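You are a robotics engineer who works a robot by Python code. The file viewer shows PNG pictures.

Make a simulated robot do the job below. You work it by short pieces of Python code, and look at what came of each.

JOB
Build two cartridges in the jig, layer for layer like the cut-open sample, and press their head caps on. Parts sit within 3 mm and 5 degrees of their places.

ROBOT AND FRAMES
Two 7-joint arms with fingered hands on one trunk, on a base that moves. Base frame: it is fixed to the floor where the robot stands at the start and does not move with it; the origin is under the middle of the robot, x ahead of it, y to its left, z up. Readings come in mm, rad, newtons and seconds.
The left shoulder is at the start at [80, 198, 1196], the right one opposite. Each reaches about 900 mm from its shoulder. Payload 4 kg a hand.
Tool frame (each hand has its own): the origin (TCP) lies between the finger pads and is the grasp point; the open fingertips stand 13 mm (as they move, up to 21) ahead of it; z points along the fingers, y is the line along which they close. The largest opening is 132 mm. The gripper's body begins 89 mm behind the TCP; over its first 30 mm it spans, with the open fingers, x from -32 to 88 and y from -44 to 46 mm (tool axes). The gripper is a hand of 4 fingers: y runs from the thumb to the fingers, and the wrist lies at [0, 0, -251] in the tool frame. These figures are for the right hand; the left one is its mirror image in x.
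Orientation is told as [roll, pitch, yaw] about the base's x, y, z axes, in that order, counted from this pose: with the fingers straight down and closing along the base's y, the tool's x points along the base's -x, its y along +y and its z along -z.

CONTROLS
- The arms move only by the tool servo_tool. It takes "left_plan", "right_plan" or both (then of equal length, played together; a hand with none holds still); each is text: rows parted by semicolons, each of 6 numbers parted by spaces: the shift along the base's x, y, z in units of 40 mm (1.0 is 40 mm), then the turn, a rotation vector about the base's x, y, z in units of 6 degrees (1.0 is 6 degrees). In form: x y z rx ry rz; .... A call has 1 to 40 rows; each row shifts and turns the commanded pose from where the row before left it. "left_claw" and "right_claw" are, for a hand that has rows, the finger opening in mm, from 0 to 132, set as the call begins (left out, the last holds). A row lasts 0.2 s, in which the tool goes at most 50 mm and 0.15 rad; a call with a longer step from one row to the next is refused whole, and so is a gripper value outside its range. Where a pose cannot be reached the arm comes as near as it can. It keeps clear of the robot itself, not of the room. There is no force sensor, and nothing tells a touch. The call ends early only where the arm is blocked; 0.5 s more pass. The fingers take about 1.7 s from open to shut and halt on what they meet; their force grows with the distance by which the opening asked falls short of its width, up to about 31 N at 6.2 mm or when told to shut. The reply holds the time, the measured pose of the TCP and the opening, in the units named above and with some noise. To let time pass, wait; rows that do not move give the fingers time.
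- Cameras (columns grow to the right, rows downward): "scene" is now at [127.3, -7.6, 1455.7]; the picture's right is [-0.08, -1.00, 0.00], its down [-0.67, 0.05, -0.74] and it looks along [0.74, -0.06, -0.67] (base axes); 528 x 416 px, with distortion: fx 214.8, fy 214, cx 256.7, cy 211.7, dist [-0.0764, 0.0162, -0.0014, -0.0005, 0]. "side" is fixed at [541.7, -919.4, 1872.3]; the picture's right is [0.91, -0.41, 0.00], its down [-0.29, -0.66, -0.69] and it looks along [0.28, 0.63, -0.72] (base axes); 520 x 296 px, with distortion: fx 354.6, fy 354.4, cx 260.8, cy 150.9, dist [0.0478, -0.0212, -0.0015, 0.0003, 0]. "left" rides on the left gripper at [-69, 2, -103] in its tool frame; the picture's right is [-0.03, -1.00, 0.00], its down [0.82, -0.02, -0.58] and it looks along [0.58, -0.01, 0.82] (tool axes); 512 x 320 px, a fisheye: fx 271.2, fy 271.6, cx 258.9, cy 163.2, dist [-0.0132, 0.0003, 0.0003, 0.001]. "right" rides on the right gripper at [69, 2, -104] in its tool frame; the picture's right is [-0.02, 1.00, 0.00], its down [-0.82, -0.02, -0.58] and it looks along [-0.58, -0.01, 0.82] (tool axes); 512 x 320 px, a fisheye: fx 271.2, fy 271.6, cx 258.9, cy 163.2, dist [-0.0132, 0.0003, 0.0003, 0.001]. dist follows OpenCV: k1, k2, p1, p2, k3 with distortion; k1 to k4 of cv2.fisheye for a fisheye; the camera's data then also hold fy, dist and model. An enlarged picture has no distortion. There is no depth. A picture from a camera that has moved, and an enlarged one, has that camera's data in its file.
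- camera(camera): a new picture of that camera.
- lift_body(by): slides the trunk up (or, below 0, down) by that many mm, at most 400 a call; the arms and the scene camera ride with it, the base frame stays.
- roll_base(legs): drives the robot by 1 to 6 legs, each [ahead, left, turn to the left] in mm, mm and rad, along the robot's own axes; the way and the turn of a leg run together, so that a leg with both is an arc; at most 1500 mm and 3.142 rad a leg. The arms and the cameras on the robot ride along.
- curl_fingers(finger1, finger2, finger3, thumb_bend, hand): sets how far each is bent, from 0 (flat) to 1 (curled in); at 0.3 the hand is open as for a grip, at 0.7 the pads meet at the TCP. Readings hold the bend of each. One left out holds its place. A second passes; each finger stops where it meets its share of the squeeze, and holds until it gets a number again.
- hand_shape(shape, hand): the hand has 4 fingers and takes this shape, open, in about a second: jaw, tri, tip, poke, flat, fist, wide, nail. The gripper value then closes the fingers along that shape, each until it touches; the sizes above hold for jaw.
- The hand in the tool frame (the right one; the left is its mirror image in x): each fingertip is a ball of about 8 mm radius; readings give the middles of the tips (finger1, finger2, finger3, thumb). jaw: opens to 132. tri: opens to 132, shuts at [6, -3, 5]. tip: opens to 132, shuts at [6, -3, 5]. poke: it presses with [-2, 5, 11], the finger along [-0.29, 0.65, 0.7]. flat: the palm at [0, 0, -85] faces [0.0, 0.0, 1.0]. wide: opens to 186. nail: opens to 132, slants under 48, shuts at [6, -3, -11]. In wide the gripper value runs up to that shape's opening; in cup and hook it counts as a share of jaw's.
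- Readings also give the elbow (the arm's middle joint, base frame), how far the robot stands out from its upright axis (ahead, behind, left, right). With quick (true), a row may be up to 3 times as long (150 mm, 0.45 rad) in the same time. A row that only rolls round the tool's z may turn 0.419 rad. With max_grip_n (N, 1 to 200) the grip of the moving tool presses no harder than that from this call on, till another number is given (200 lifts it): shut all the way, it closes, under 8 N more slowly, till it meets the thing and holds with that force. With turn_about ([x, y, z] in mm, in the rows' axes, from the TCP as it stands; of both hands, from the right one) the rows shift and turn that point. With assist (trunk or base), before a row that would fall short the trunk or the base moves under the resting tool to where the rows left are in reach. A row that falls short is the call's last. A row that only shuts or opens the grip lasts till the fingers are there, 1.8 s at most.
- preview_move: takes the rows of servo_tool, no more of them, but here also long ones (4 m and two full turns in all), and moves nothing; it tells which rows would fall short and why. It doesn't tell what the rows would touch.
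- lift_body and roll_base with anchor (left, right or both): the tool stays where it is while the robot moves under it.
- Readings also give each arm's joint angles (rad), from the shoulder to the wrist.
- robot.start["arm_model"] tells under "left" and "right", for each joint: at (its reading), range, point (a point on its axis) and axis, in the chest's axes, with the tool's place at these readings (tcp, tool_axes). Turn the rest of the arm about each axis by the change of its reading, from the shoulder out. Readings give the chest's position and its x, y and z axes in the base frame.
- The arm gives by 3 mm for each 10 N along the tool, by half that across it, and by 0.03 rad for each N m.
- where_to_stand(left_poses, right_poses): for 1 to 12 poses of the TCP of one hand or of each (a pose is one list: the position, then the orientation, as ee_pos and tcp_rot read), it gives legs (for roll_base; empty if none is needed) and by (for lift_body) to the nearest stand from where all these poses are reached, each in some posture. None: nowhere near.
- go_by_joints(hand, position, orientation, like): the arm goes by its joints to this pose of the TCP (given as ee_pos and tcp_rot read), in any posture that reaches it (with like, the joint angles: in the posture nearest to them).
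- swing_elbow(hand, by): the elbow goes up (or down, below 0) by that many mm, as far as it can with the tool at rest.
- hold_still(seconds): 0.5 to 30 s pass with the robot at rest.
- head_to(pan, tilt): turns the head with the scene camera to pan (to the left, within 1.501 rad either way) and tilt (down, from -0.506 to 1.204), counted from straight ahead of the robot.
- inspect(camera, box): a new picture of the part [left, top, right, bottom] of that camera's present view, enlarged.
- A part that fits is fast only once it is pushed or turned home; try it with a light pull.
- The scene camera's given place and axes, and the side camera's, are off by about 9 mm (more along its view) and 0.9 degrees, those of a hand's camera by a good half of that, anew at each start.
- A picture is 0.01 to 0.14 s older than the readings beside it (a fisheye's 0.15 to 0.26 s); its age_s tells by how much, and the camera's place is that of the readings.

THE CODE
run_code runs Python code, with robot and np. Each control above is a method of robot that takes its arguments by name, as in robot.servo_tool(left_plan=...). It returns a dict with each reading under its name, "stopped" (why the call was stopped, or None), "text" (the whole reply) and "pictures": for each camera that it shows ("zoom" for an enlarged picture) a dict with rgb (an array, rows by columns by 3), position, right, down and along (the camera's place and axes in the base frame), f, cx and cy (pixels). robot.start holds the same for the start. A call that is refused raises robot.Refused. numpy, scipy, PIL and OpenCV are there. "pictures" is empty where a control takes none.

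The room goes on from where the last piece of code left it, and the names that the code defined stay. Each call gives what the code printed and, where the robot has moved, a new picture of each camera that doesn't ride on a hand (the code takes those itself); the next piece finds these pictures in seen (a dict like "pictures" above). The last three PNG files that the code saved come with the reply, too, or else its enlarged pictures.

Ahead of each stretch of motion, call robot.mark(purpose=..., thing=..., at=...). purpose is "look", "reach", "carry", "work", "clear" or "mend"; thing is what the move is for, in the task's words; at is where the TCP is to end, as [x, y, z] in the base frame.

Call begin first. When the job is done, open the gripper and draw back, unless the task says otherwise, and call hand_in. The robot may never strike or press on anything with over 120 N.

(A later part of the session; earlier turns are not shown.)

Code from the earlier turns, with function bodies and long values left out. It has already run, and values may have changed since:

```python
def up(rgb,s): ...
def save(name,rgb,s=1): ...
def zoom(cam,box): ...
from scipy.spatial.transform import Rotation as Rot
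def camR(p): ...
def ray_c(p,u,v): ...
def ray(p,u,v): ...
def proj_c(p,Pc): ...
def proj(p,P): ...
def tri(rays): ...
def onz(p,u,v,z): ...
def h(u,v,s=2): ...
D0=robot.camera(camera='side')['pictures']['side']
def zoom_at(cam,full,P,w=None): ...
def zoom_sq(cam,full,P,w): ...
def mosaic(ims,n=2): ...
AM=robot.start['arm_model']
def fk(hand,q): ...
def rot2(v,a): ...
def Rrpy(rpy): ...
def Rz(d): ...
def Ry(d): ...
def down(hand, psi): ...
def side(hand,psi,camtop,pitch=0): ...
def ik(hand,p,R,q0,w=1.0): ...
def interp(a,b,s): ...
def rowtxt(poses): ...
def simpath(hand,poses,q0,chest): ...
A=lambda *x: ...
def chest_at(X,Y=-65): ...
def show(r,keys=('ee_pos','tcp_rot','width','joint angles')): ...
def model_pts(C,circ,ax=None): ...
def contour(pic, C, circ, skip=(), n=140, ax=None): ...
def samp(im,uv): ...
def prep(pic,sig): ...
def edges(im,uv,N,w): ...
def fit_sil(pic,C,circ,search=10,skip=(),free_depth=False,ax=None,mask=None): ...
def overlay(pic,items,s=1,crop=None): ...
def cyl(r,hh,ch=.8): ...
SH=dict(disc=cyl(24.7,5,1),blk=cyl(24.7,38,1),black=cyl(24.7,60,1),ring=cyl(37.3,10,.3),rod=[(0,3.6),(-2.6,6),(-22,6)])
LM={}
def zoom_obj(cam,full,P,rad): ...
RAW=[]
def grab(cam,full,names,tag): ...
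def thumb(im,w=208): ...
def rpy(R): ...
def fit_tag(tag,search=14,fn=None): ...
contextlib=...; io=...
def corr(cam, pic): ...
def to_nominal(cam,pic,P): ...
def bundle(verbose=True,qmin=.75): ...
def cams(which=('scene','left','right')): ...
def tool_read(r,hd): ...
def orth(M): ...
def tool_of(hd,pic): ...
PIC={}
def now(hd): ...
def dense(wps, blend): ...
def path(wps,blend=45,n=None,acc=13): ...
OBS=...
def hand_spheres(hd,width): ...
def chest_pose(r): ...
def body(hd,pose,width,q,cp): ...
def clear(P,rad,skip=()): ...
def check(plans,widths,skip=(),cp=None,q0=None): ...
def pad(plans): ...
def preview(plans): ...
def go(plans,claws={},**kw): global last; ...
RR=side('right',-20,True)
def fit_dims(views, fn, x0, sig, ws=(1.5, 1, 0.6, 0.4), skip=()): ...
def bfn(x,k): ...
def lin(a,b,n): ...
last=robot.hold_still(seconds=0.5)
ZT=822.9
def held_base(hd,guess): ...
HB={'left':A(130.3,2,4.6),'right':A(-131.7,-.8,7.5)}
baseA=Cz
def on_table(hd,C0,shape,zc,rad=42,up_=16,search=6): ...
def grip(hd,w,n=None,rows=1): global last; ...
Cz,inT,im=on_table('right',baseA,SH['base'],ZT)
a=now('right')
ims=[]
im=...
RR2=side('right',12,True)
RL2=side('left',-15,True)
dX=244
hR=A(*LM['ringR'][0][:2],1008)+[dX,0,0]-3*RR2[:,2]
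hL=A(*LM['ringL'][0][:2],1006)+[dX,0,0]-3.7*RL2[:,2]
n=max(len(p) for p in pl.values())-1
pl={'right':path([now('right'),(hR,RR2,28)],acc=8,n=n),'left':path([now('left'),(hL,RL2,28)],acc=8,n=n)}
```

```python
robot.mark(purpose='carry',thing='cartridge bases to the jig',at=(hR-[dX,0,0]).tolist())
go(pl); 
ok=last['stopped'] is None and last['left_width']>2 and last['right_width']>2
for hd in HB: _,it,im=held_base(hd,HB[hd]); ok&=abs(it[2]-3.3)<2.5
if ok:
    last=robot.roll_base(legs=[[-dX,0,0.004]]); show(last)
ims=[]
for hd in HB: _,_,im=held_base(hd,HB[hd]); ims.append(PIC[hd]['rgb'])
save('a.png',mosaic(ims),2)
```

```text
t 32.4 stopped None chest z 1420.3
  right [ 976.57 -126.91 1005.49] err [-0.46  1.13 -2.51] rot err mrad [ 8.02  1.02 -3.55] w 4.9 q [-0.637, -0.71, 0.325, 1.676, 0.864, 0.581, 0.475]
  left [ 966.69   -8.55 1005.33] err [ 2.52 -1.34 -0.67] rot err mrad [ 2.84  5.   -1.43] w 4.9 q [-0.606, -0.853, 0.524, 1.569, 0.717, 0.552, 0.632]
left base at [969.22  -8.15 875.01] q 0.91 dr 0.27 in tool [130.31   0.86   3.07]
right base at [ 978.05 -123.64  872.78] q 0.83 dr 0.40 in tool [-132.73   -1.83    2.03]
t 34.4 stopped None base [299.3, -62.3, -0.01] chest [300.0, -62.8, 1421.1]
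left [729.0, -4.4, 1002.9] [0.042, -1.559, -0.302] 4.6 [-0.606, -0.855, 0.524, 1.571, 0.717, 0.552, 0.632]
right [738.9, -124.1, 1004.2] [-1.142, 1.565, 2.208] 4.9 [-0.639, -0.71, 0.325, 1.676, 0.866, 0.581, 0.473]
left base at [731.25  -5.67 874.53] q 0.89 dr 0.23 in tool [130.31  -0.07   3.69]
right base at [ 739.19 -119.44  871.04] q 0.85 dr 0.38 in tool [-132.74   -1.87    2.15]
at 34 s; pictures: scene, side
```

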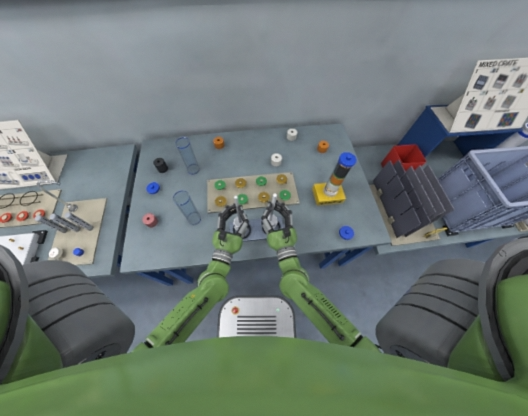

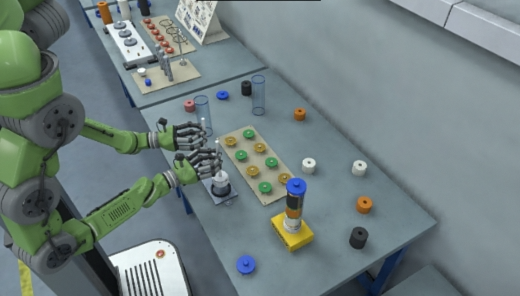

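```python
S6=seen['scene']
grab('scene',S6,['kL','kR','pink','o1','o2','w1','w2','g4','n4','g2','n3','n1','g1'],'s6'); 
grab('right',PIC['right'],['w1','g3','g4','n3','n4','w2'],'r6'); grab('left',PIC['left'],['w1','g2','n2','n3','g3','w2'],'l6')
with contextlib.redirect_stdout(io.StringIO()): fit_tag('s6',6)
fit_tag('r6',6); fit_tag('l6',6); bundle(1)
save('a.png',mosaic([PIC['left']['rgb'],PIC['right']['rgb']],1),2)
ims=[]
for hd,rg_ in (('left','ringL'),('right','ringR')):
    c=corr(hd,zoom_obj(hd,PIC[hd],LM[rg_][0]+[0,0,20],62)); ims.append(overlay(c,[(LM[rg_][0],SH['ring'])]))
c=corr('side',zoom_sq('side',D0,LM['ringR'][0]+[0,30,30],36)); ims.append(overlay(c,[(LM['ringR'][0],SH['ring'])]))
save('b.png',mosaic(ims,3))
```

```text
r6 w1 [ 0.64 -5.3   1.66] 0.19 0.21
r6 g3 [0.14 0.19 0.19] 0.46 -0.2
r6 g4 [-0.05  0.71 -0.19] 0.61 -0.03
r6 n3 [-0.2   0.37 -0.19] 0.22 0.1
r6 n4 [0.53 1.19 0.33] 0.36 0.04
r6 w2 [-0.44  0.85 -1.59] 0.8 -0.11
l6 w1 [ 0.66  4.05 -2.03] 0.14 0.15
l6 g2 [0.34 0.99 0.38] 0.71 -0.1
l6 n2 [2.64 5.93 1.88] 0.21 -0.09
l6 n3 [ 0.8   2.85 -0.28] 0.59 -0.02
l6 g3 [-1.54 -1.44 -0.86] 0.14 0.1
l6 w2 [-0.17  3.02 -4.13] 0.99 -0.23
scene rot deg [-0.05 -0.02  0.12] mm [2.06 1.54 2.95] sd [0.74 0.78 1.55]
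side rot deg [-0.01 -0.09  0.21] mm [2.1  4.54 4.89] sd [1.59 1.16 1.52]
left rot deg [-0.14  0.02  0.83] mm [-0.05 -0.96  2.35] sd [0.7  0.75 1.5 ]
right rot deg [-0.17  0.38  0.07] mm [-1.3   1.23  2.48] sd [0.4  0.47 1.45]
rms 0.146 worst [('s1', 'n2', np.float64(0.55)), ('d', 'n2', np.float64(0.35)), ('s2', 'rodB', np.float64(0.34)), ('s6', 'n3', np.float64(0.31))]
{'l2': ([-2.2, -2.0, 0.0], [-0.25, 0.63, 0.72]), 'l3': ([0.1, -0.5, 0.1], [-0.63, -0.12, 0.01]), 'l4': ([-0.1, 0.6, -0.1], [0.32, 0.01, -0.39]), 'l6': ([2.0, 1.8, 0.2], [0.52, -0.52, -0.21]), 'r1': ([-0.1, -0.4, -0.3], [0.03, -0.02, -0.26]), 'r2': ([-1.5, -0.7, -0.2], [0.0, 0.22, -0.32]), 'r3': ([0.9, 0.3, 0.7], [-0.54, -0.2, 1.24]), 'r4': ([-0.5, 0.3, 0.1], [0.22, 0.37, -0.03]), 'r6': ([1.0, 0.6, -0.2], [0.2, -0.34, -0.16]), 's0': ([0.2, -0.0, -0.3], [0.18, -0.13, -0.17]), 's1': ([0.0, 0.1, 0.3], [0.01, -0.08, 0.08]), 's2': ([0.1, 0.0, 0.1], [0.13, -0.0, -0.01]), 's3': ([-0.0, -0.2, -0.1], [-0.14, 0.0, 0.08]), 's6': ([-0.2, 0.1, 0.1], [-0.17, 0.23, 0.03])}
at 34 s; pictures: a.png, b.png
```

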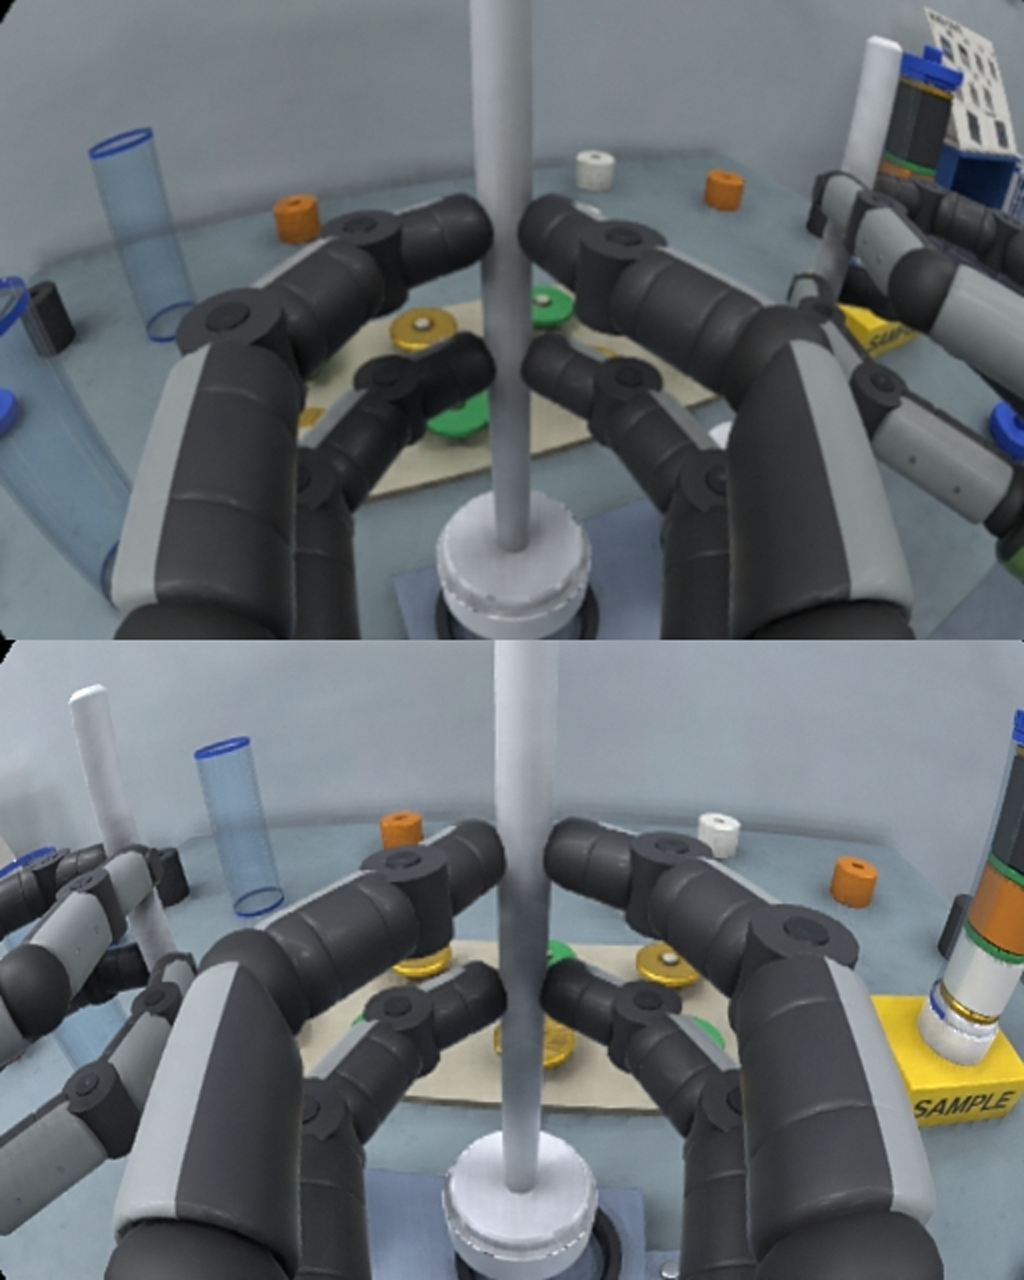

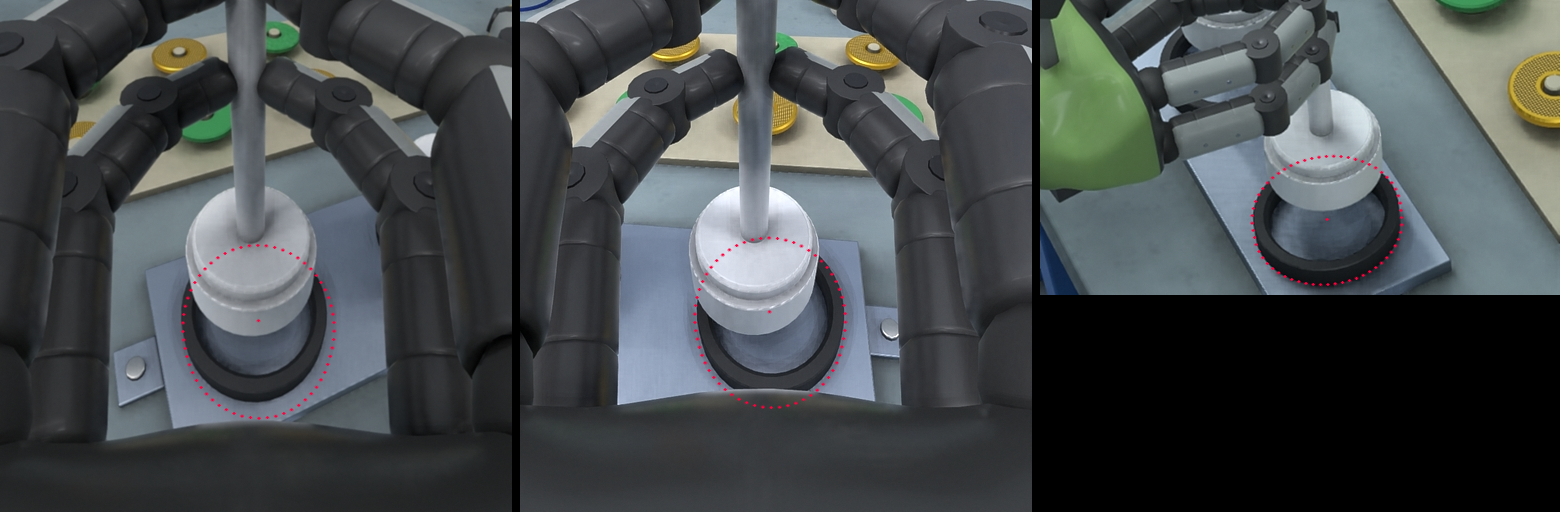

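```python
for o in RAW:
    if o['tag'] in ('l6','r6','r3','l3'): o['bad']=True
print(PIC['left']['age_s'],PIC['right']['age_s'],PIC['left']['position'],PIC['right']['position'])
last=robot.hold_still(seconds=0.6); show(last); print(now('left')[0],now('right')[0],PIC['left']['position'],PIC['right']['position'])
bundle(1)
ims=[]
for hd,rg_ in (('left','ringL'),('right','ringR')):
    c=corr(hd,zoom_obj(hd,PIC[hd],LM[rg_][0]+[0,0,20],62)); ims.append(overlay(c,[(LM[rg_][0],SH['ring'])]))
    C,q,dr=fit_sil(c,LM[rg_][0],SH['ring'],8); print(hd,C-LM[rg_][0],q,dr)
save('b.png',mosaic(ims,2))
```

```text
0.229 0.178 [ 630.7   22.8 1075.1] [ 637.5 -146.5 1073.2]
t 35.0 stopped None base [295.3, -65.8, -0.011] chest [296.2, -62.8, 1421.1]
left [725.5, -4.2, 1004.5] [0.158, -1.564, -0.419] 4.6 [-0.606, -0.855, 0.524, 1.571, 0.717, 0.552, 0.632]
right [735.5, -124.4, 1004.4] [-1.619, 1.567, 1.734] 4.9 [-0.639, -0.71, 0.325, 1.676, 0.866, 0.583, 0.473]
[ 725.42   -5.1  1006.27] [ 734.32 -122.53 1005.85] [ 626.7   22.8 1076. ] [ 633.4 -146.5 1074.8]
scene rot deg [-0.03 -0.03  0.12] mm [1.9  1.45 2.17] sd [0.84 0.84 1.96]
side rot deg [-0.02 -0.09  0.2 ] mm [2.4  4.12 3.3 ] sd [1.83 1.25 1.91]
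left rot deg [-0.25 -0.08  0.77] mm [-0.18 -1.04  2.72] sd [0.88 0.85 1.75]
right rot deg [-0.23  0.33  0.05] mm [-1.15  1.19  1.8 ] sd [0.45 0.52 1.81]
rms 0.146 worst [('s1', 'n2', np.float64(0.55)), ('d', 'n2', np.float64(0.34)), ('s6', 'n3', np.float64(0.32)), ('s0', 'g3', np.float64(0.31))]
{'l2': ([-0.4, -0.6, 0.8], [-0.37, 0.4, 0.27]), 'l4': ([0.2, 0.5, -0.5], [0.37, -0.44, -0.24]), 'r1': ([0.5, 0.2, -0.0], [-0.01, 0.06, 0.05]), 'r2': ([-0.7, -0.1, 0.1], [-0.01, 0.01, -0.03]), 'r4': ([0.0, -0.0, -0.0], [-0.02, -0.04, 0.0]), 's0': ([-0.0, -0.1, -0.3], [0.2, -0.11, -0.1]), 's1': ([-0.0, 0.1, 0.3], [0.02, -0.06, -0.02]), 's2': ([0.1, 0.0, 0.1], [0.13, 0.02, -0.12]), 's3': ([0.2, -0.1, -0.1], [-0.18, -0.07, 0.17]), 's6': ([-0.2, 0.1, 0.0], [-0.16, 0.24, 0.08])}
left [3.39 0.46 1.29] 0.7428571428571429 -0.46722924465858245
right [1.12 0.07 0.49] 0.6642857142857143 -0.20578923370424781
at 35 s; pictures: scene, side, b.png
```

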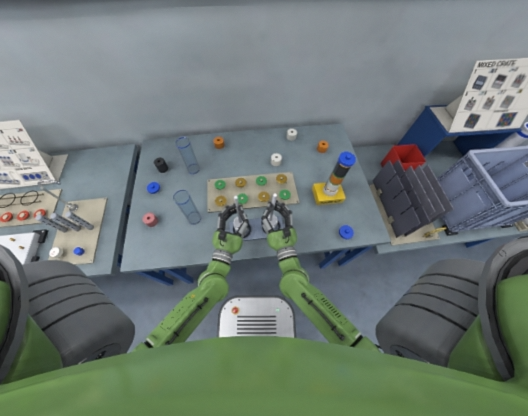

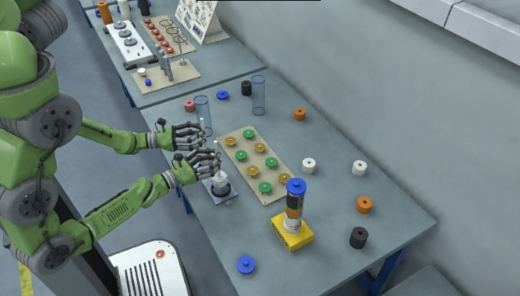

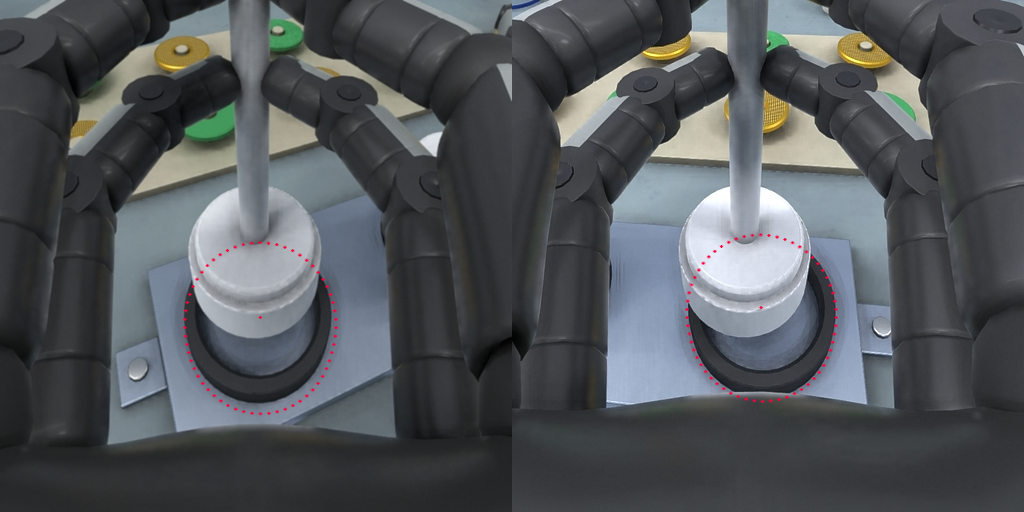

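```python
for o in RAW:
    if o['tag'] in ('s6','s3'): o['bad']=True
last=robot.hold_still(seconds=1.5); show(last); print(now('left')[0],now('right')[0])
ims=[]
for hd,rg_ in (('left','ringL'),('right','ringR')):
    c=corr(hd,zoom_obj(hd,PIC[hd],LM[rg_][0]+[0,0,20],62)); ims.append(overlay(c,[(LM[rg_][0],SH['ring'])]))
    C,q,dr=fit_sil(c,LM[rg_][0],SH['ring'],8); print(hd,C-LM[rg_][0],q,dr)
save('b.png',mosaic(ims,2))
S7=robot.camera(camera='scene')['pictures']['scene']
grab('scene',S7,['kL','kR','pink','o1','o2','w1','w2','g4','n4','g2','n3','n1','g1'],'s7')
grab('right',PIC['right'],['w2','o1'],'r7'); grab('left',PIC['left'],['w2','o1','o2'],'l7')
fit_tag('s7',6); fit_tag('r7',6); fit_tag('l7',6)
```

```text
t 36.5 stopped None base [295.4, -65.8, -0.011] chest [295.6, -61.9, 1420.8]
left [725.2, -4.1, 1004.7] [0.179, -1.566, -0.44] 4.6 [-0.606, -0.853, 0.524, 1.571, 0.716, 0.552, 0.634]
right [735.2, -124.3, 1004.7] [-1.721, 1.565, 1.63] 4.9 [-0.639, -0.71, 0.325, 1.676, 0.866, 0.583, 0.473]
[ 725.06   -5.   1006.53] [ 733.96 -122.43 1006.11]
left [1.92 0.43 0.71] 0.75 -0.3222012384538899
right [-0.1   0.1  -0.03] 0.5928571428571429 -0.1086755572158116
s7 kL [ 0.27 -0.04  0.19] 0.99 -0.1
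s7 kR [ 1.23 -0.9   1.54] 0.31 -0.4
s7 pink [0.2  0.01 0.1 ] 0.99 -0.02
s7 o1 [ 0.14 -0.1   0.18] 1.0 -0.11
s7 o2 [0.29 0.03 0.3 ] 1.0 -0.13
s7 w1 [ 0.19 -0.    0.17] 1.0 -0.09
s7 w2 [0.1  0.04 0.1 ] 0.99 -0.06
s7 g4 [ 0.34 -0.02  0.25] 0.98 -0.08
s7 n4 [ 0.55 -0.03  0.34] 0.97 -0.23
s7 g2 [0.33 0.07 0.23] 1.0 -0.08
s7 n3 [ 0.35 -0.02  0.24] 0.96 -0.11
s7 n1 [ 0.63 -0.02  0.43] 0.98 -0.32
s7 g1 [0.06 0.18 0.07] 1.0 -0.09
r7 w2 [ 0.31 -0.41  1.03] 0.81 0.08
r7 o1 [ 0.23 -0.62  1.23] 1.0 0.04
l7 w2 [0.4  0.79 0.13] 0.96 0.01
l7 o1 [0.94 1.18 0.02] 1.0 -0.04
l7 o2 [ 0.33 -0.03  0.79] 0.97 -0.07
at 37 s; pictures: scene, side, b.png
```

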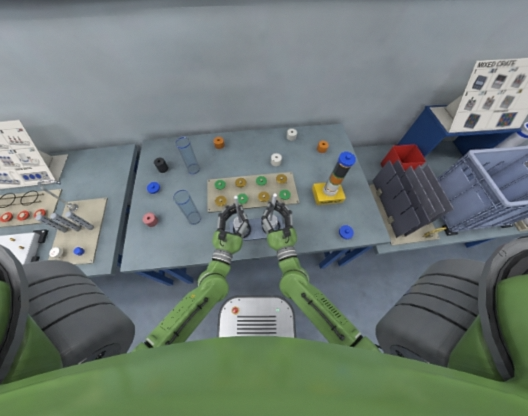

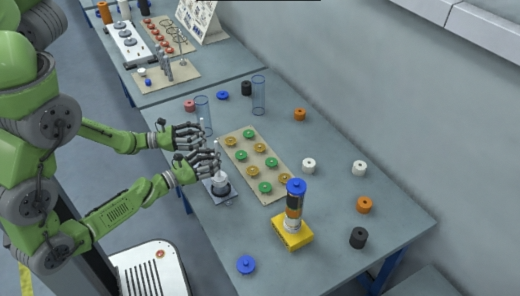

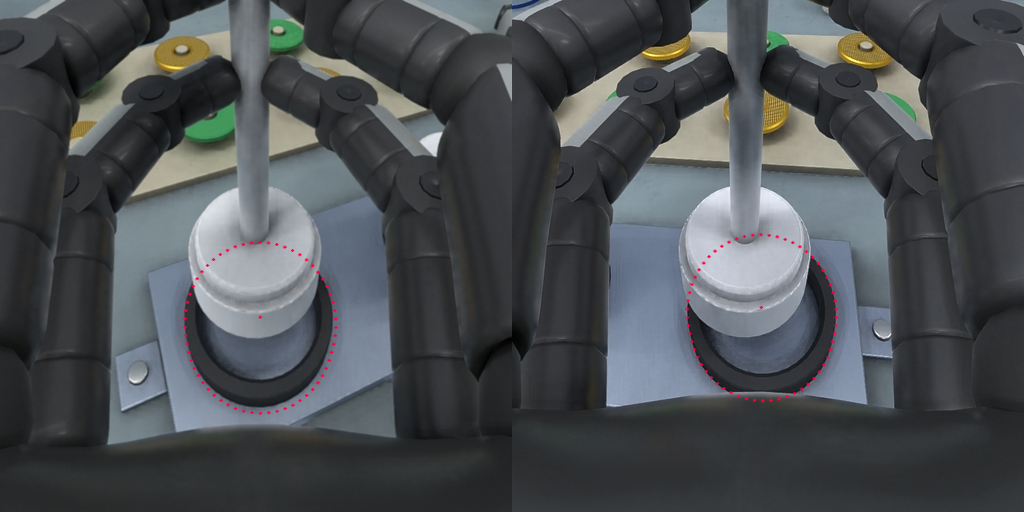

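```python
for hd,rg_,tg in (('left','ringL','l7'),('right','ringR','r7')):
    z=zoom_obj(hd,PIC[hd],LM[rg_][0]+[0,0,20],62); C,q,dr=fit_sil(z,to_nominal(hd,z,LM[rg_][0]),SH['ring'],6)
    RAW.append(dict(cam=hd,tag=tg,name=rg_,pic=z,C=C,q=.9,dr=0))
VS=[.0005,.3]; bundle()
def tip_tri(T0,views,shape=None,search=6,skip=(2,),rad=25,ims=None):
    shape=shape or SH['rod']; rays=[]
    for cam,full in views:
        z=zoom_obj(cam,full,T0,rad)
        if z is None: continue
        c=corr(cam,z); C,q,dr=fit_sil(c,T0,shape,search,skip); print('  ',cam,'q %.2f dr %.2f'%(q,dr))
        if ims is not None: ims.append(overlay(c,[(C,shape,skip)]))
        if q>.6: rays.append((c['position'],(C-c['position'])/np.linalg.norm(C-c['position'])))
    if len(rays)<2: return None
    P,e=tri(rays); print('  tri',P,np.round(e,2)); return P
ims=[]; BS={}
for hd,oth,rg_ in (('left','right','ringL'),('right','left','ringR')):
    Cz,it,im=held_base(hd,HB[hd]); BS[hd]=Cz
    P=tip_tri(Cz+[0,0,205],[('scene',S7),('side',D0),(oth,PIC[oth])],ims=ims); print(hd,'tip-base',P-Cz,'ring-base',LM[rg_][0]-Cz)
    BS[hd+'tip']=P
save('a.png',mosaic(ims,3))
```

```text
scene rot deg [-0.   -0.03  0.11] mm [2.58 2.01 3.95] sd [0.74 0.77 1.12]
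side rot deg [-0.02 -0.09  0.18] mm [2.16 4.27 5.58] sd [1.67 1.19 1.26]
left rot deg [-0.23 -0.1   0.75] mm [ 0.92 -0.44  1.94] sd [0.58 0.58 0.97]
right rot deg [-0.25  0.31  0.05] mm [-0.86  1.16  2.66] sd [0.28 0.37 0.93]
g1 [855.02  85.51 844.75] [0.81 0.4  0.77]
g2 [948.97   1.7  844.74] [0.81 0.33 0.77]
g3 [ 873.94 -100.37  844.77] [0.75 0.27 0.76]
g4 [ 967.9  -184.25  844.78] [0.76 0.27 0.76]
kL [1049.7   381.92  851.52] [1.16 0.7  0.83]
kR [1067.49 -507.17  851.47] [0.85 0.48 0.82]
n1 [939.85  94.3  844.75] [0.86 0.39 0.77]
n2 [864.63  -6.85 844.78] [0.8  0.35 0.77]
n3 [957.34 -91.24 844.82] [0.78 0.28 0.76]
n4 [ 883.49 -192.61  844.74] [0.73 0.26 0.76]
o1 [1164.45 -404.73  842.08] [0.85 0.42 0.78]
o2 [1195.9   117.64  842.08] [1.07 0.4  0.78]
pink [767.74 376.47 842.01] [0.93 0.73 0.78]
ringL [724.15  -8.24 838.01] [0.72 0.36 0.78]
ringR [ 736.27 -127.36  838.01] [0.69 0.26 0.78]
rodA [1037.18 -303.24 1027.73] [0.83 0.34 0.72]
rodB [1239.92  -15.04 1027.72] [1.08 0.4  0.73]
w1 [1081.27 -165.85  842.13] [0.85 0.3  0.77]
w2 [1250.05 -255.69  842.1 ] [0.92 0.39 0.78]
rms 0.158 worst [('s1', 'n2', np.float64(0.53)), ('s7', 'n1', np.float64(0.36)), ('d', 'n2', np.float64(0.35)), ('r2', 'n4', np.float64(0.32))]
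{'l2': ([-0.3, -0.6, 0.9], [-0.63, 0.05, 1.28]), 'l4': ([0.2, 0.2, -0.3], [0.24, -0.41, -0.12]), 'l7': ([0.1, 0.3, -0.3], [0.23, 0.33, -0.58]), 'r1': ([0.3, 0.4, -0.1], [-0.06, -0.03, -0.11]), 'r2': ([-0.1, -0.1, 0.1], [-0.16, -0.04, -0.07]), 'r4': ([0.1, 0.0, -0.0], [0.04, -0.1, -0.01]), 'r7': ([-0.3, -0.3, 0.1], [0.17, 0.2, 0.2]), 's0': ([0.3, -0.0, -0.2], [0.07, -0.16, -0.05]), 's1': ([-0.1, 0.0, 0.2], [-0.02, -0.01, 0.07]), 's2': ([-0.1, 0.0, 0.1], [0.02, 0.04, 0.03]), 's7': ([-0.1, -0.0, -0.1], [-0.06, 0.13, -0.05])}
left base at [727.05  -6.44 876.21] q 0.89 dr 0.24 in tool [130.31  -0.97   3.01]
   scene q 1.00 dr -0.04
   side q 0.99 dr 0.04
   right q 0.79 dr -0.33
  tri [ 732.66   -4.71 1080.73] [0.2  0.42 0.32]
left tip-base [  5.61   1.73 204.53] ring-base [ -2.9   -1.79 -38.2 ]
right base at [ 735.58 -119.89  873.41] q 0.84 dr 0.44 in tool [-132.72   -1.48    1.85]
   scene q 0.96 dr -0.06
   side q 0.96 dr 0.06
   left q 1.00 dr -0.10
  tri [ 740.92 -125.21 1077.5 ] [0.36 0.25 0.61]
right tip-base [  5.35  -5.32 204.1 ] ring-base [  0.7   -7.47 -35.39]
at 37 s; pictures: a.png
```

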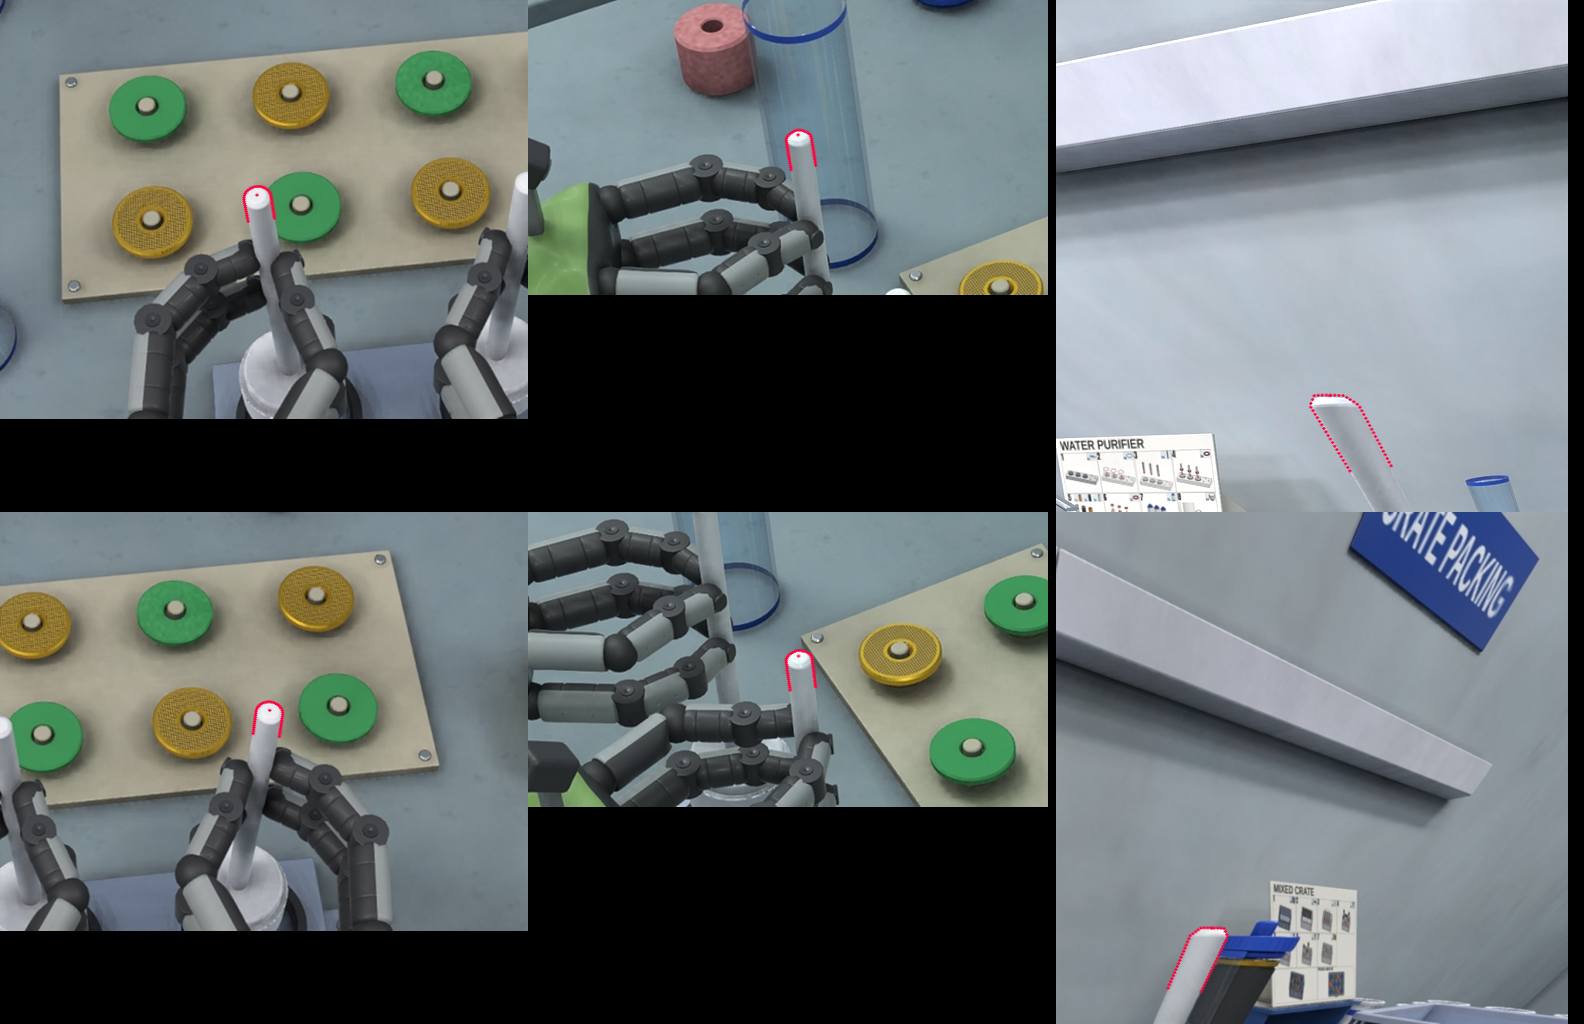

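```python
def upright(ax):
    ax=np.array(ax)/np.linalg.norm(ax); v=np.cross(ax,[0,0,1.]); return Rot.from_rotvec(v/max(np.linalg.norm(v),1e-9)*np.arccos(np.clip(ax[2],-1,1))).as_matrix()
pl={}
for hd,rg_ in (('left','ringL'),('right','ringR')):
    t,R=now(hd); HB[hd]=R.T@(BS[hd]-t); Rn=upright(BS[hd+'tip']-BS[hd])@R
    tn=A(*LM[rg_][0][:2],847.5)-Rn@HB[hd]; p=path([(t,R),(tn,Rn,9)],n=5); pl[hd]=p+[p[-1]]*2
robot.mark(purpose='carry',thing='cartridge bases into the jig',at=pl['right'][-1][0].tolist())
go(pl)
def base_vs_ring():
    S=robot.camera(camera='scene')['pictures']['scene']; ims=[]
    for hd,oth,rg_ in (('left','right','ringL'),('right','left','ringR')):
        Cz,it,im=held_base(hd,HB[hd]); BS[hd]=Cz
        c=corr(hd,zoom_obj(hd,PIC[hd],LM[rg_][0]+[0,0,10],50)); C,q,dr=fit_sil(c,LM[rg_][0],SH['ring'],0); Cr=c['position']+(C-c['position'])*(838-c['position'][2])/(C[2]-c['position'][2])
        print(' ring seen at',Cr-LM[rg_][0],'q %.2f dr %.2f'%(q,dr)); ims.append(overlay(c,[(C,SH['ring']),(Cz,SH['base'])])); BS[hd+'ring']=Cr
        P=tip_tri(Cz+[0,0,204.5],[('scene',S),('side',D0)]); BS[hd+'tip']=P; print(hd,'tip-base',P-Cz,'ring-base',Cr-Cz)
    ims.append(zoom_sq('side',D0,LM['ringR'][0]+[0,10,10],22)['rgb']); save('a.png',mosaic(ims,3))
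base_vs_ring()
```

```text
t 38.1 stopped None chest z 1420.8
  left [718.15  -6.86 976.43] err [-0.44  1.04 -1.3 ] rot err mrad [ 1.66  5.56 -0.45] w 4.6 q [-0.653, -0.773, 0.442, 1.48, 0.611, 0.679, 0.679]
  right [ 731.6  -127.71  980.18] err [ 0.42 -1.27  0.04] rot err mrad [ 3.14  3.59 -0.24] w 4.9 q [-0.628, -0.644, 0.246, 1.604, 0.693, 0.646, 0.597]
left base at [722.61  -7.15 846.17] q 0.94 dr 0.12 in tool [130.3   -1.22   2.69]
 ring seen at [ 0.31  1.25 -0.01] q 0.71 dr -0.37
   scene q 1.00 dr -0.05
   side q 0.99 dr -0.03
  tri [ 725.04   -7.28 1050.56] [0.05 0.05]
left tip-base [  2.43  -0.13 204.38] ring-base [ 1.85  0.16 -8.17]
right base at [ 735.76 -127.54  847.52] q 0.94 dr 0.23 in tool [-132.7    -2.22    1.55]
 ring seen at [ 0.3  -1.17 -0.01] q 0.74 dr -0.21
   scene q 0.97 dr -0.09
   side q 1.00 dr 0.07
  tri [ 736.7  -127.7  1051.75] [0.05 0.05]
right tip-base [  0.93  -0.16 204.23] ring-base [ 0.81 -0.99 -9.52]
at 38 s; pictures: scene, side, a.png
```

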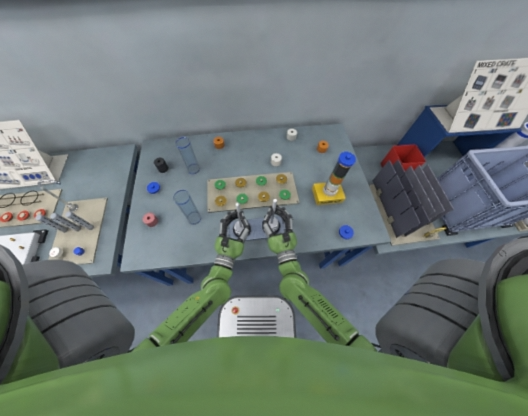

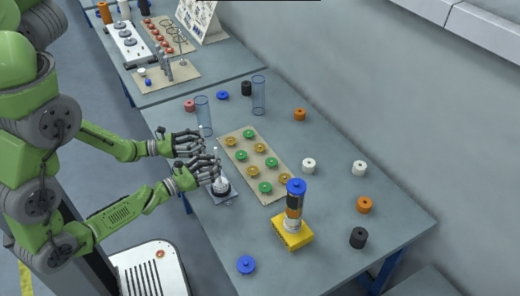

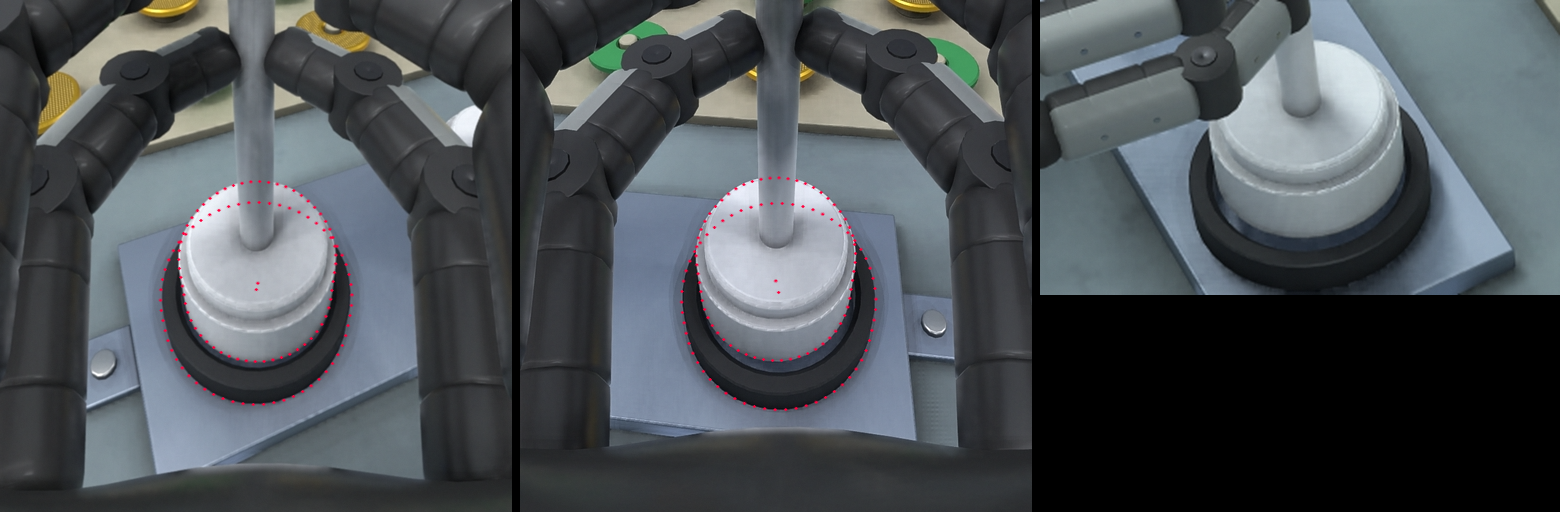

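```python
pl={}
for hd,rg_ in (('left','ringL'),('right','ringR')):
    t,R=now(hd); HB[hd]=R.T@(BS[hd]-t); Rn=upright(BS[hd+'tip']-BS[hd])@R
    tg=BS[hd+'ring'][:2]
    p=[(t,R),(A(*tg,844)-Rn@HB[hd],Rn)]+[(A(*tg,z)-Rn@HB[hd],Rn) for z in (840,836,833.5,832.6,832.6)]; pl[hd]=p
go(pl); base_vs_ring()
```

```text
t 39.8 stopped None chest z 1420.8
  left [717.81  -6.95 964.02] err [-0.64 -0.33  1.23] rot err mrad [ 0.81 -3.95  0.03] w 4.5 q [-0.651, -0.724, 0.4, 1.431, 0.538, 0.726, 0.728]
  right [ 732.19 -128.01  965.73] err [0.38 0.59 0.49] rot err mrad [ 1.26 -3.56  2.62] w 4.9 q [-0.621, -0.604, 0.209, 1.553, 0.613, 0.682, 0.661]
left base at [723.32  -7.1  833.85] q 0.59 dr -0.12 in tool [130.27  -1.37   1.69]
 ring seen at [-0.44  0.94 -0.01] q 0.81 dr -0.24
   scene q 0.97 dr -0.08
   side q 0.98 dr 0.03
  tri [ 725.39   -7.6  1038.25] [0.09 0.09]
left tip-base [  2.06  -0.5  204.4 ] ring-base [ 0.38 -0.2   4.15]
right base at [ 737.1  -127.88  833.1 ] q 0.56 dr -0.12 in tool [-132.69   -2.17    1.21]
 ring seen at [ 1.05 -0.42 -0.01] q 0.79 dr -0.18
   scene q 0.97 dr -0.06
   side q 0.98 dr 0.07
  tri [ 736.73 -128.3  1037.6 ] [0.16 0.16]
right tip-base [ -0.37  -0.42 204.49] ring-base [0.22 0.11 4.9 ]
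at 40 s; pictures: scene, side, a.png
```

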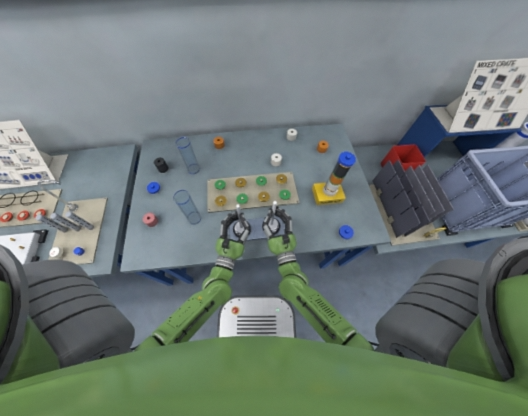

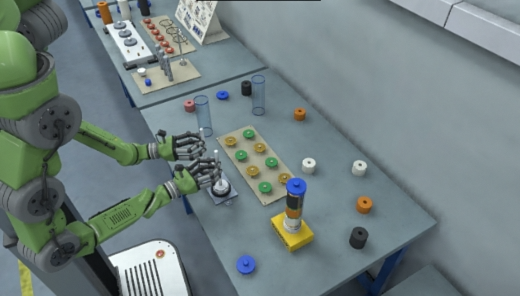

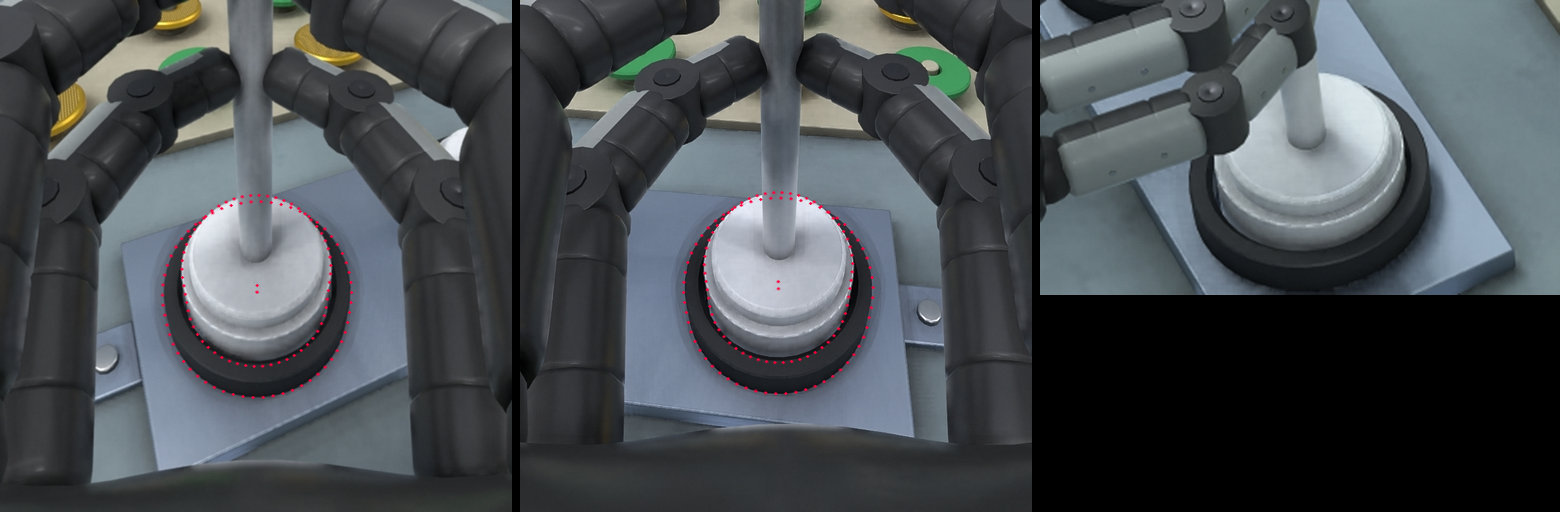

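```python
OBS['rodL']=(724.5,-7.7,6,1038); OBS['rodR']=(736.6,-128,6,1038); OBS['stackL']=(724.5,-7.7,30,864); OBS['stackR']=(736.6,-128,30,864)
cp=chest_pose(last)
def jpath(hd,q0,q1,n=16):
    out=[]
    for s in np.linspace(0,1,n):
        t,R,_,_=fk(hd,q0+(q1-q0)*s); out.append((cp[0]+cp[1]@t,cp[1]@R))
    return out
a=now('right'); b=now('left')
wR=(A(665,-205,1110),side('right',0,True)); wL=(A(665,60,1110),side('left',0,True))
pl={'right':path([a,(a[0]-35*a[1][:,2]+[0,0,15],a[1],20),wR],blend=20),'left':path([b,(b[0]-35*b[1][:,2]+[0,0,15],b[1],20),wL],blend=20)}
qs=check(pl,dict(left=34,right=34)); preview(pl)
END={}
for hd,p,psi in (('left',A(850,85,1090),0),('right',A(860,-105,1090),10)):
    Rd=down(hd,psi); q,e=ik(hd,cp[1].T@(p-cp[0]),cp[1].T@Rd,np.array([-.2,-.1,1.,.7,.9,-2.2,-.8])); END[hd]=(p,Rd,q); print(hd,q,e)
    jp=jpath(hd,qs[hd],q); print([np.round(x[0]).tolist() for x in jp[::2]])
    END[hd+'jp']=jp
print('left first'); check({'left':END['leftjp'],'right':[wR]},dict(left=34,right=34),q0=qs)
print('right second'); check({'left':[END['left'][:2]],'right':END['rightjp']},dict(left=34,right=34),q0={'left':END['left'][2],'right':qs['right']})
print('right first'); check({'left':[wL],'right':END['rightjp']},dict(left=34,right=34),q0=qs)
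print('left second'); check({'right':[END['right'][:2]],'left':END['leftjp']},dict(left=34,right=34),q0={'right':END['right'][2],'left':qs['left']})
```

```text
left 8 rows; ik err 0.0 clear (8, 'rodL', 6, 'row', 0) q [-1.08 -1.15  0.6   1.98  1.14  1.29 -0.19]
right 8 rows; ik err 0.0 clear (8, 'rodR', 18, 'row', 0) q [-0.92 -1.12  0.46  2.07  1.16  1.08 -0.09]
arm to arm 34 row 0
every row is in reach
left [-0.1   0.06  1.38  0.49  0.99 -2.51 -0.48] 0.006155502391362326
[[665.0, 60.0, 1110.0], [698.0, -61.0, 1121.0], [724.0, -164.0, 1120.0], [750.0, -234.0, 1104.0], [780.0, -256.0, 1077.0], [811.0, -221.0, 1050.0], [838.0, -130.0, 1039.0], [851.0, 6.0, 1062.0]]
right [-0.31  0.25  1.2   0.45  0.95 -2.45 -0.49] 0.006329421102474624
[[665.0, -205.0, 1110.0], [700.0, -78.0, 1104.0], [725.0, 33.0, 1090.0], [745.0, 112.0, 1067.0], [767.0, 147.0, 1041.0], [793.0, 131.0, 1022.0], [822.0, 65.0, 1023.0], [849.0, -41.0, 1058.0]]
left first
left 15 rows; ik err 0.0 clear (27, 'rodR', 5, 'row', 10) q [-0.1   0.06  1.36  0.53  1.01 -2.53 -0.46]
right 0 rows; ik err 0.0 clear (85, 'rodR', 0, 'row', 0) q [-0.92 -1.12  0.46  2.07  1.16  1.08 -0.09]
arm to arm -18 row 6
right second
left 0 rows; ik err 0.0 clear (99, 't1', 0, 'row', 0) q [-0.1   0.06  1.38  0.49  0.99 -2.51 -0.48]
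right 15 rows; ik err 0.0 clear (16, 't1', 12, 'row', 9) q [-0.31  0.27  1.11  0.56  1.01 -2.54 -0.43]
arm to arm -12 row 12
right first
left 0 rows; ik err 0.0 clear (73, 'rodL', 12, 'row', 0) q [-1.08 -1.15  0.6   1.98  1.14  1.29 -0.19]
right 15 rows; ik err 0.0 clear (16, 't1', 12, 'row', 9) q [-0.31  0.27  1.11  0.56  1.01 -2.54 -0.43]
arm to arm -23 row 6
left second
left 15 rows; ik err 0.0 clear (27, 'rodR', 5, 'row', 10) q [-0.1   0.06  1.36  0.53  1.01 -2.53 -0.46]
right 0 rows; ik err 0.0 clear (104, 'rodR', 12, 'row', 0) q [-0.31  0.25  1.2   0.45  0.95 -2.45 -0.49]
arm to arm -23 row 12
at 40 s; pictures: scene, side
```

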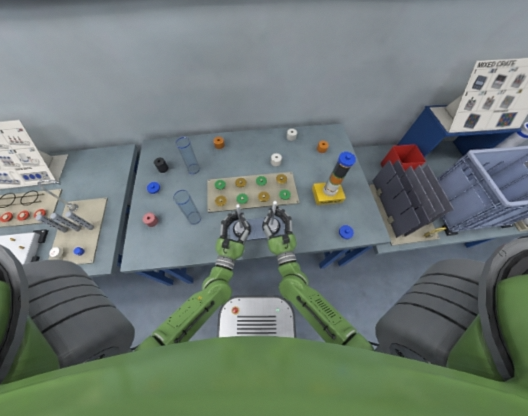

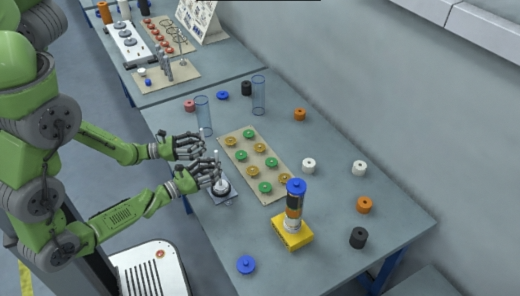

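```python
SHO={hd:cp[0]+cp[1]@np.array(AM[hd]['point'][1]) for hd in ('left','right')}
def head(hd,p): return np.degrees(np.arctan2(p[1]-SHO[hd][1],p[0]-SHO[hd][0]))
pR_,pL_=A(745,-175,1110),A(740,45,1110)
wR=(pR_,side('right',head('right',pR_)+3,True)); wL=(pL_,side('left',head('left',pL_)-3,True))
pl={'right':path([a,(a[0]-26*a[1][:,2]+[0,0,20],a[1],20),(a[0]-20*a[1][:,2]+[0,-15,105],wR[1],35),wR],blend=25),'left':path([b,(b[0]-26*b[1][:,2]+[0,0,20],b[1],20),(b[0]-20*b[1][:,2]+[0,15,105],wL[1],35),wL],blend=25)}
qs=check(pl,dict(left=34,right=34)); preview(pl)
for hd,p,psi in (('left',A(850,85,1090),0),('right',A(860,-110,1090),10)):
    Rd=down(hd,psi); q,e=ik(hd,cp[1].T@(p-cp[0]),cp[1].T@Rd,np.array([-.2,-.1,.8,1.,.9,-2.2,-.8])); END[hd]=(p,Rd,q); print(hd,q,e)
    jp=jpath(hd,qs[hd],q); print([np.round(x[0]).tolist() for x in jp[::2]])
    END[hd+'jp']=jp
print('left first'); check({'left':END['leftjp'],'right':[wR]},dict(left=34,right=34),q0=qs)
print('right second'); check({'left':[END['left'][:2]],'right':END['rightjp']},dict(left=34,right=34),q0={'left':END['left'][2],'right':qs['right']})
```

```text
left 8 rows; ik err 0.2 clear (8, 'rodL', 6, 'row', 0) q [-0.13 -1.15  0.83  1.77 -0.98  0.23  2.43]
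right 8 rows; ik err 0.2 clear (8, 'rodR', 18, 'row', 0) q [-0.13 -1.15  0.87  1.73 -0.97  0.22  2.42]
arm to arm 34 row 0
every row is in reach
left [-0.1   0.07  1.29  0.61  1.07 -2.6  -0.4 ] 0.009689227411264968
[[740.0, 45.0, 1110.0], [803.0, 100.0, 1071.0], [845.0, 134.0, 1027.0], [868.0, 143.0, 990.0], [875.0, 130.0, 971.0], [871.0, 106.0, 978.0], [861.0, 87.0, 1010.0], [852.0, 82.0, 1060.0]]
right [-0.31  0.26  1.1   0.59  1.03 -2.56 -0.42] 0.008928287161989385
[[745.0, -175.0, 1110.0], [808.0, -217.0, 1068.0], [852.0, -237.0, 1022.0], [878.0, -230.0, 984.0], [888.0, -203.0, 965.0], [884.0, -166.0, 972.0], [873.0, -134.0, 1005.0], [862.0, -114.0, 1058.0]]
left first
left 15 rows; ik err 0.0 clear (33, 't1', 21, 'row', 5) q [-0.1   0.06  1.62  0.12  0.81 -2.26 -0.65]
right 0 rows; ik err 0.0 clear (45, 'rodR', 1, 'row', 0) q [-0.13 -1.15  0.87  1.73 -0.97  0.22  2.43]
arm to arm 137 row 0
right second
left 0 rows; ik err 0.0 clear (99, 't1', 0, 'row', 0) q [-0.1   0.07  1.29  0.61  1.07 -2.6  -0.4 ]
right 15 rows; ik err 0.0 clear (33, 'rodR', 3, 'row', 1) q [-0.31  0.27  1.45  0.03  0.77 -2.19 -0.68]
arm to arm 79 row 15
at 40 s; pictures: scene, side
```

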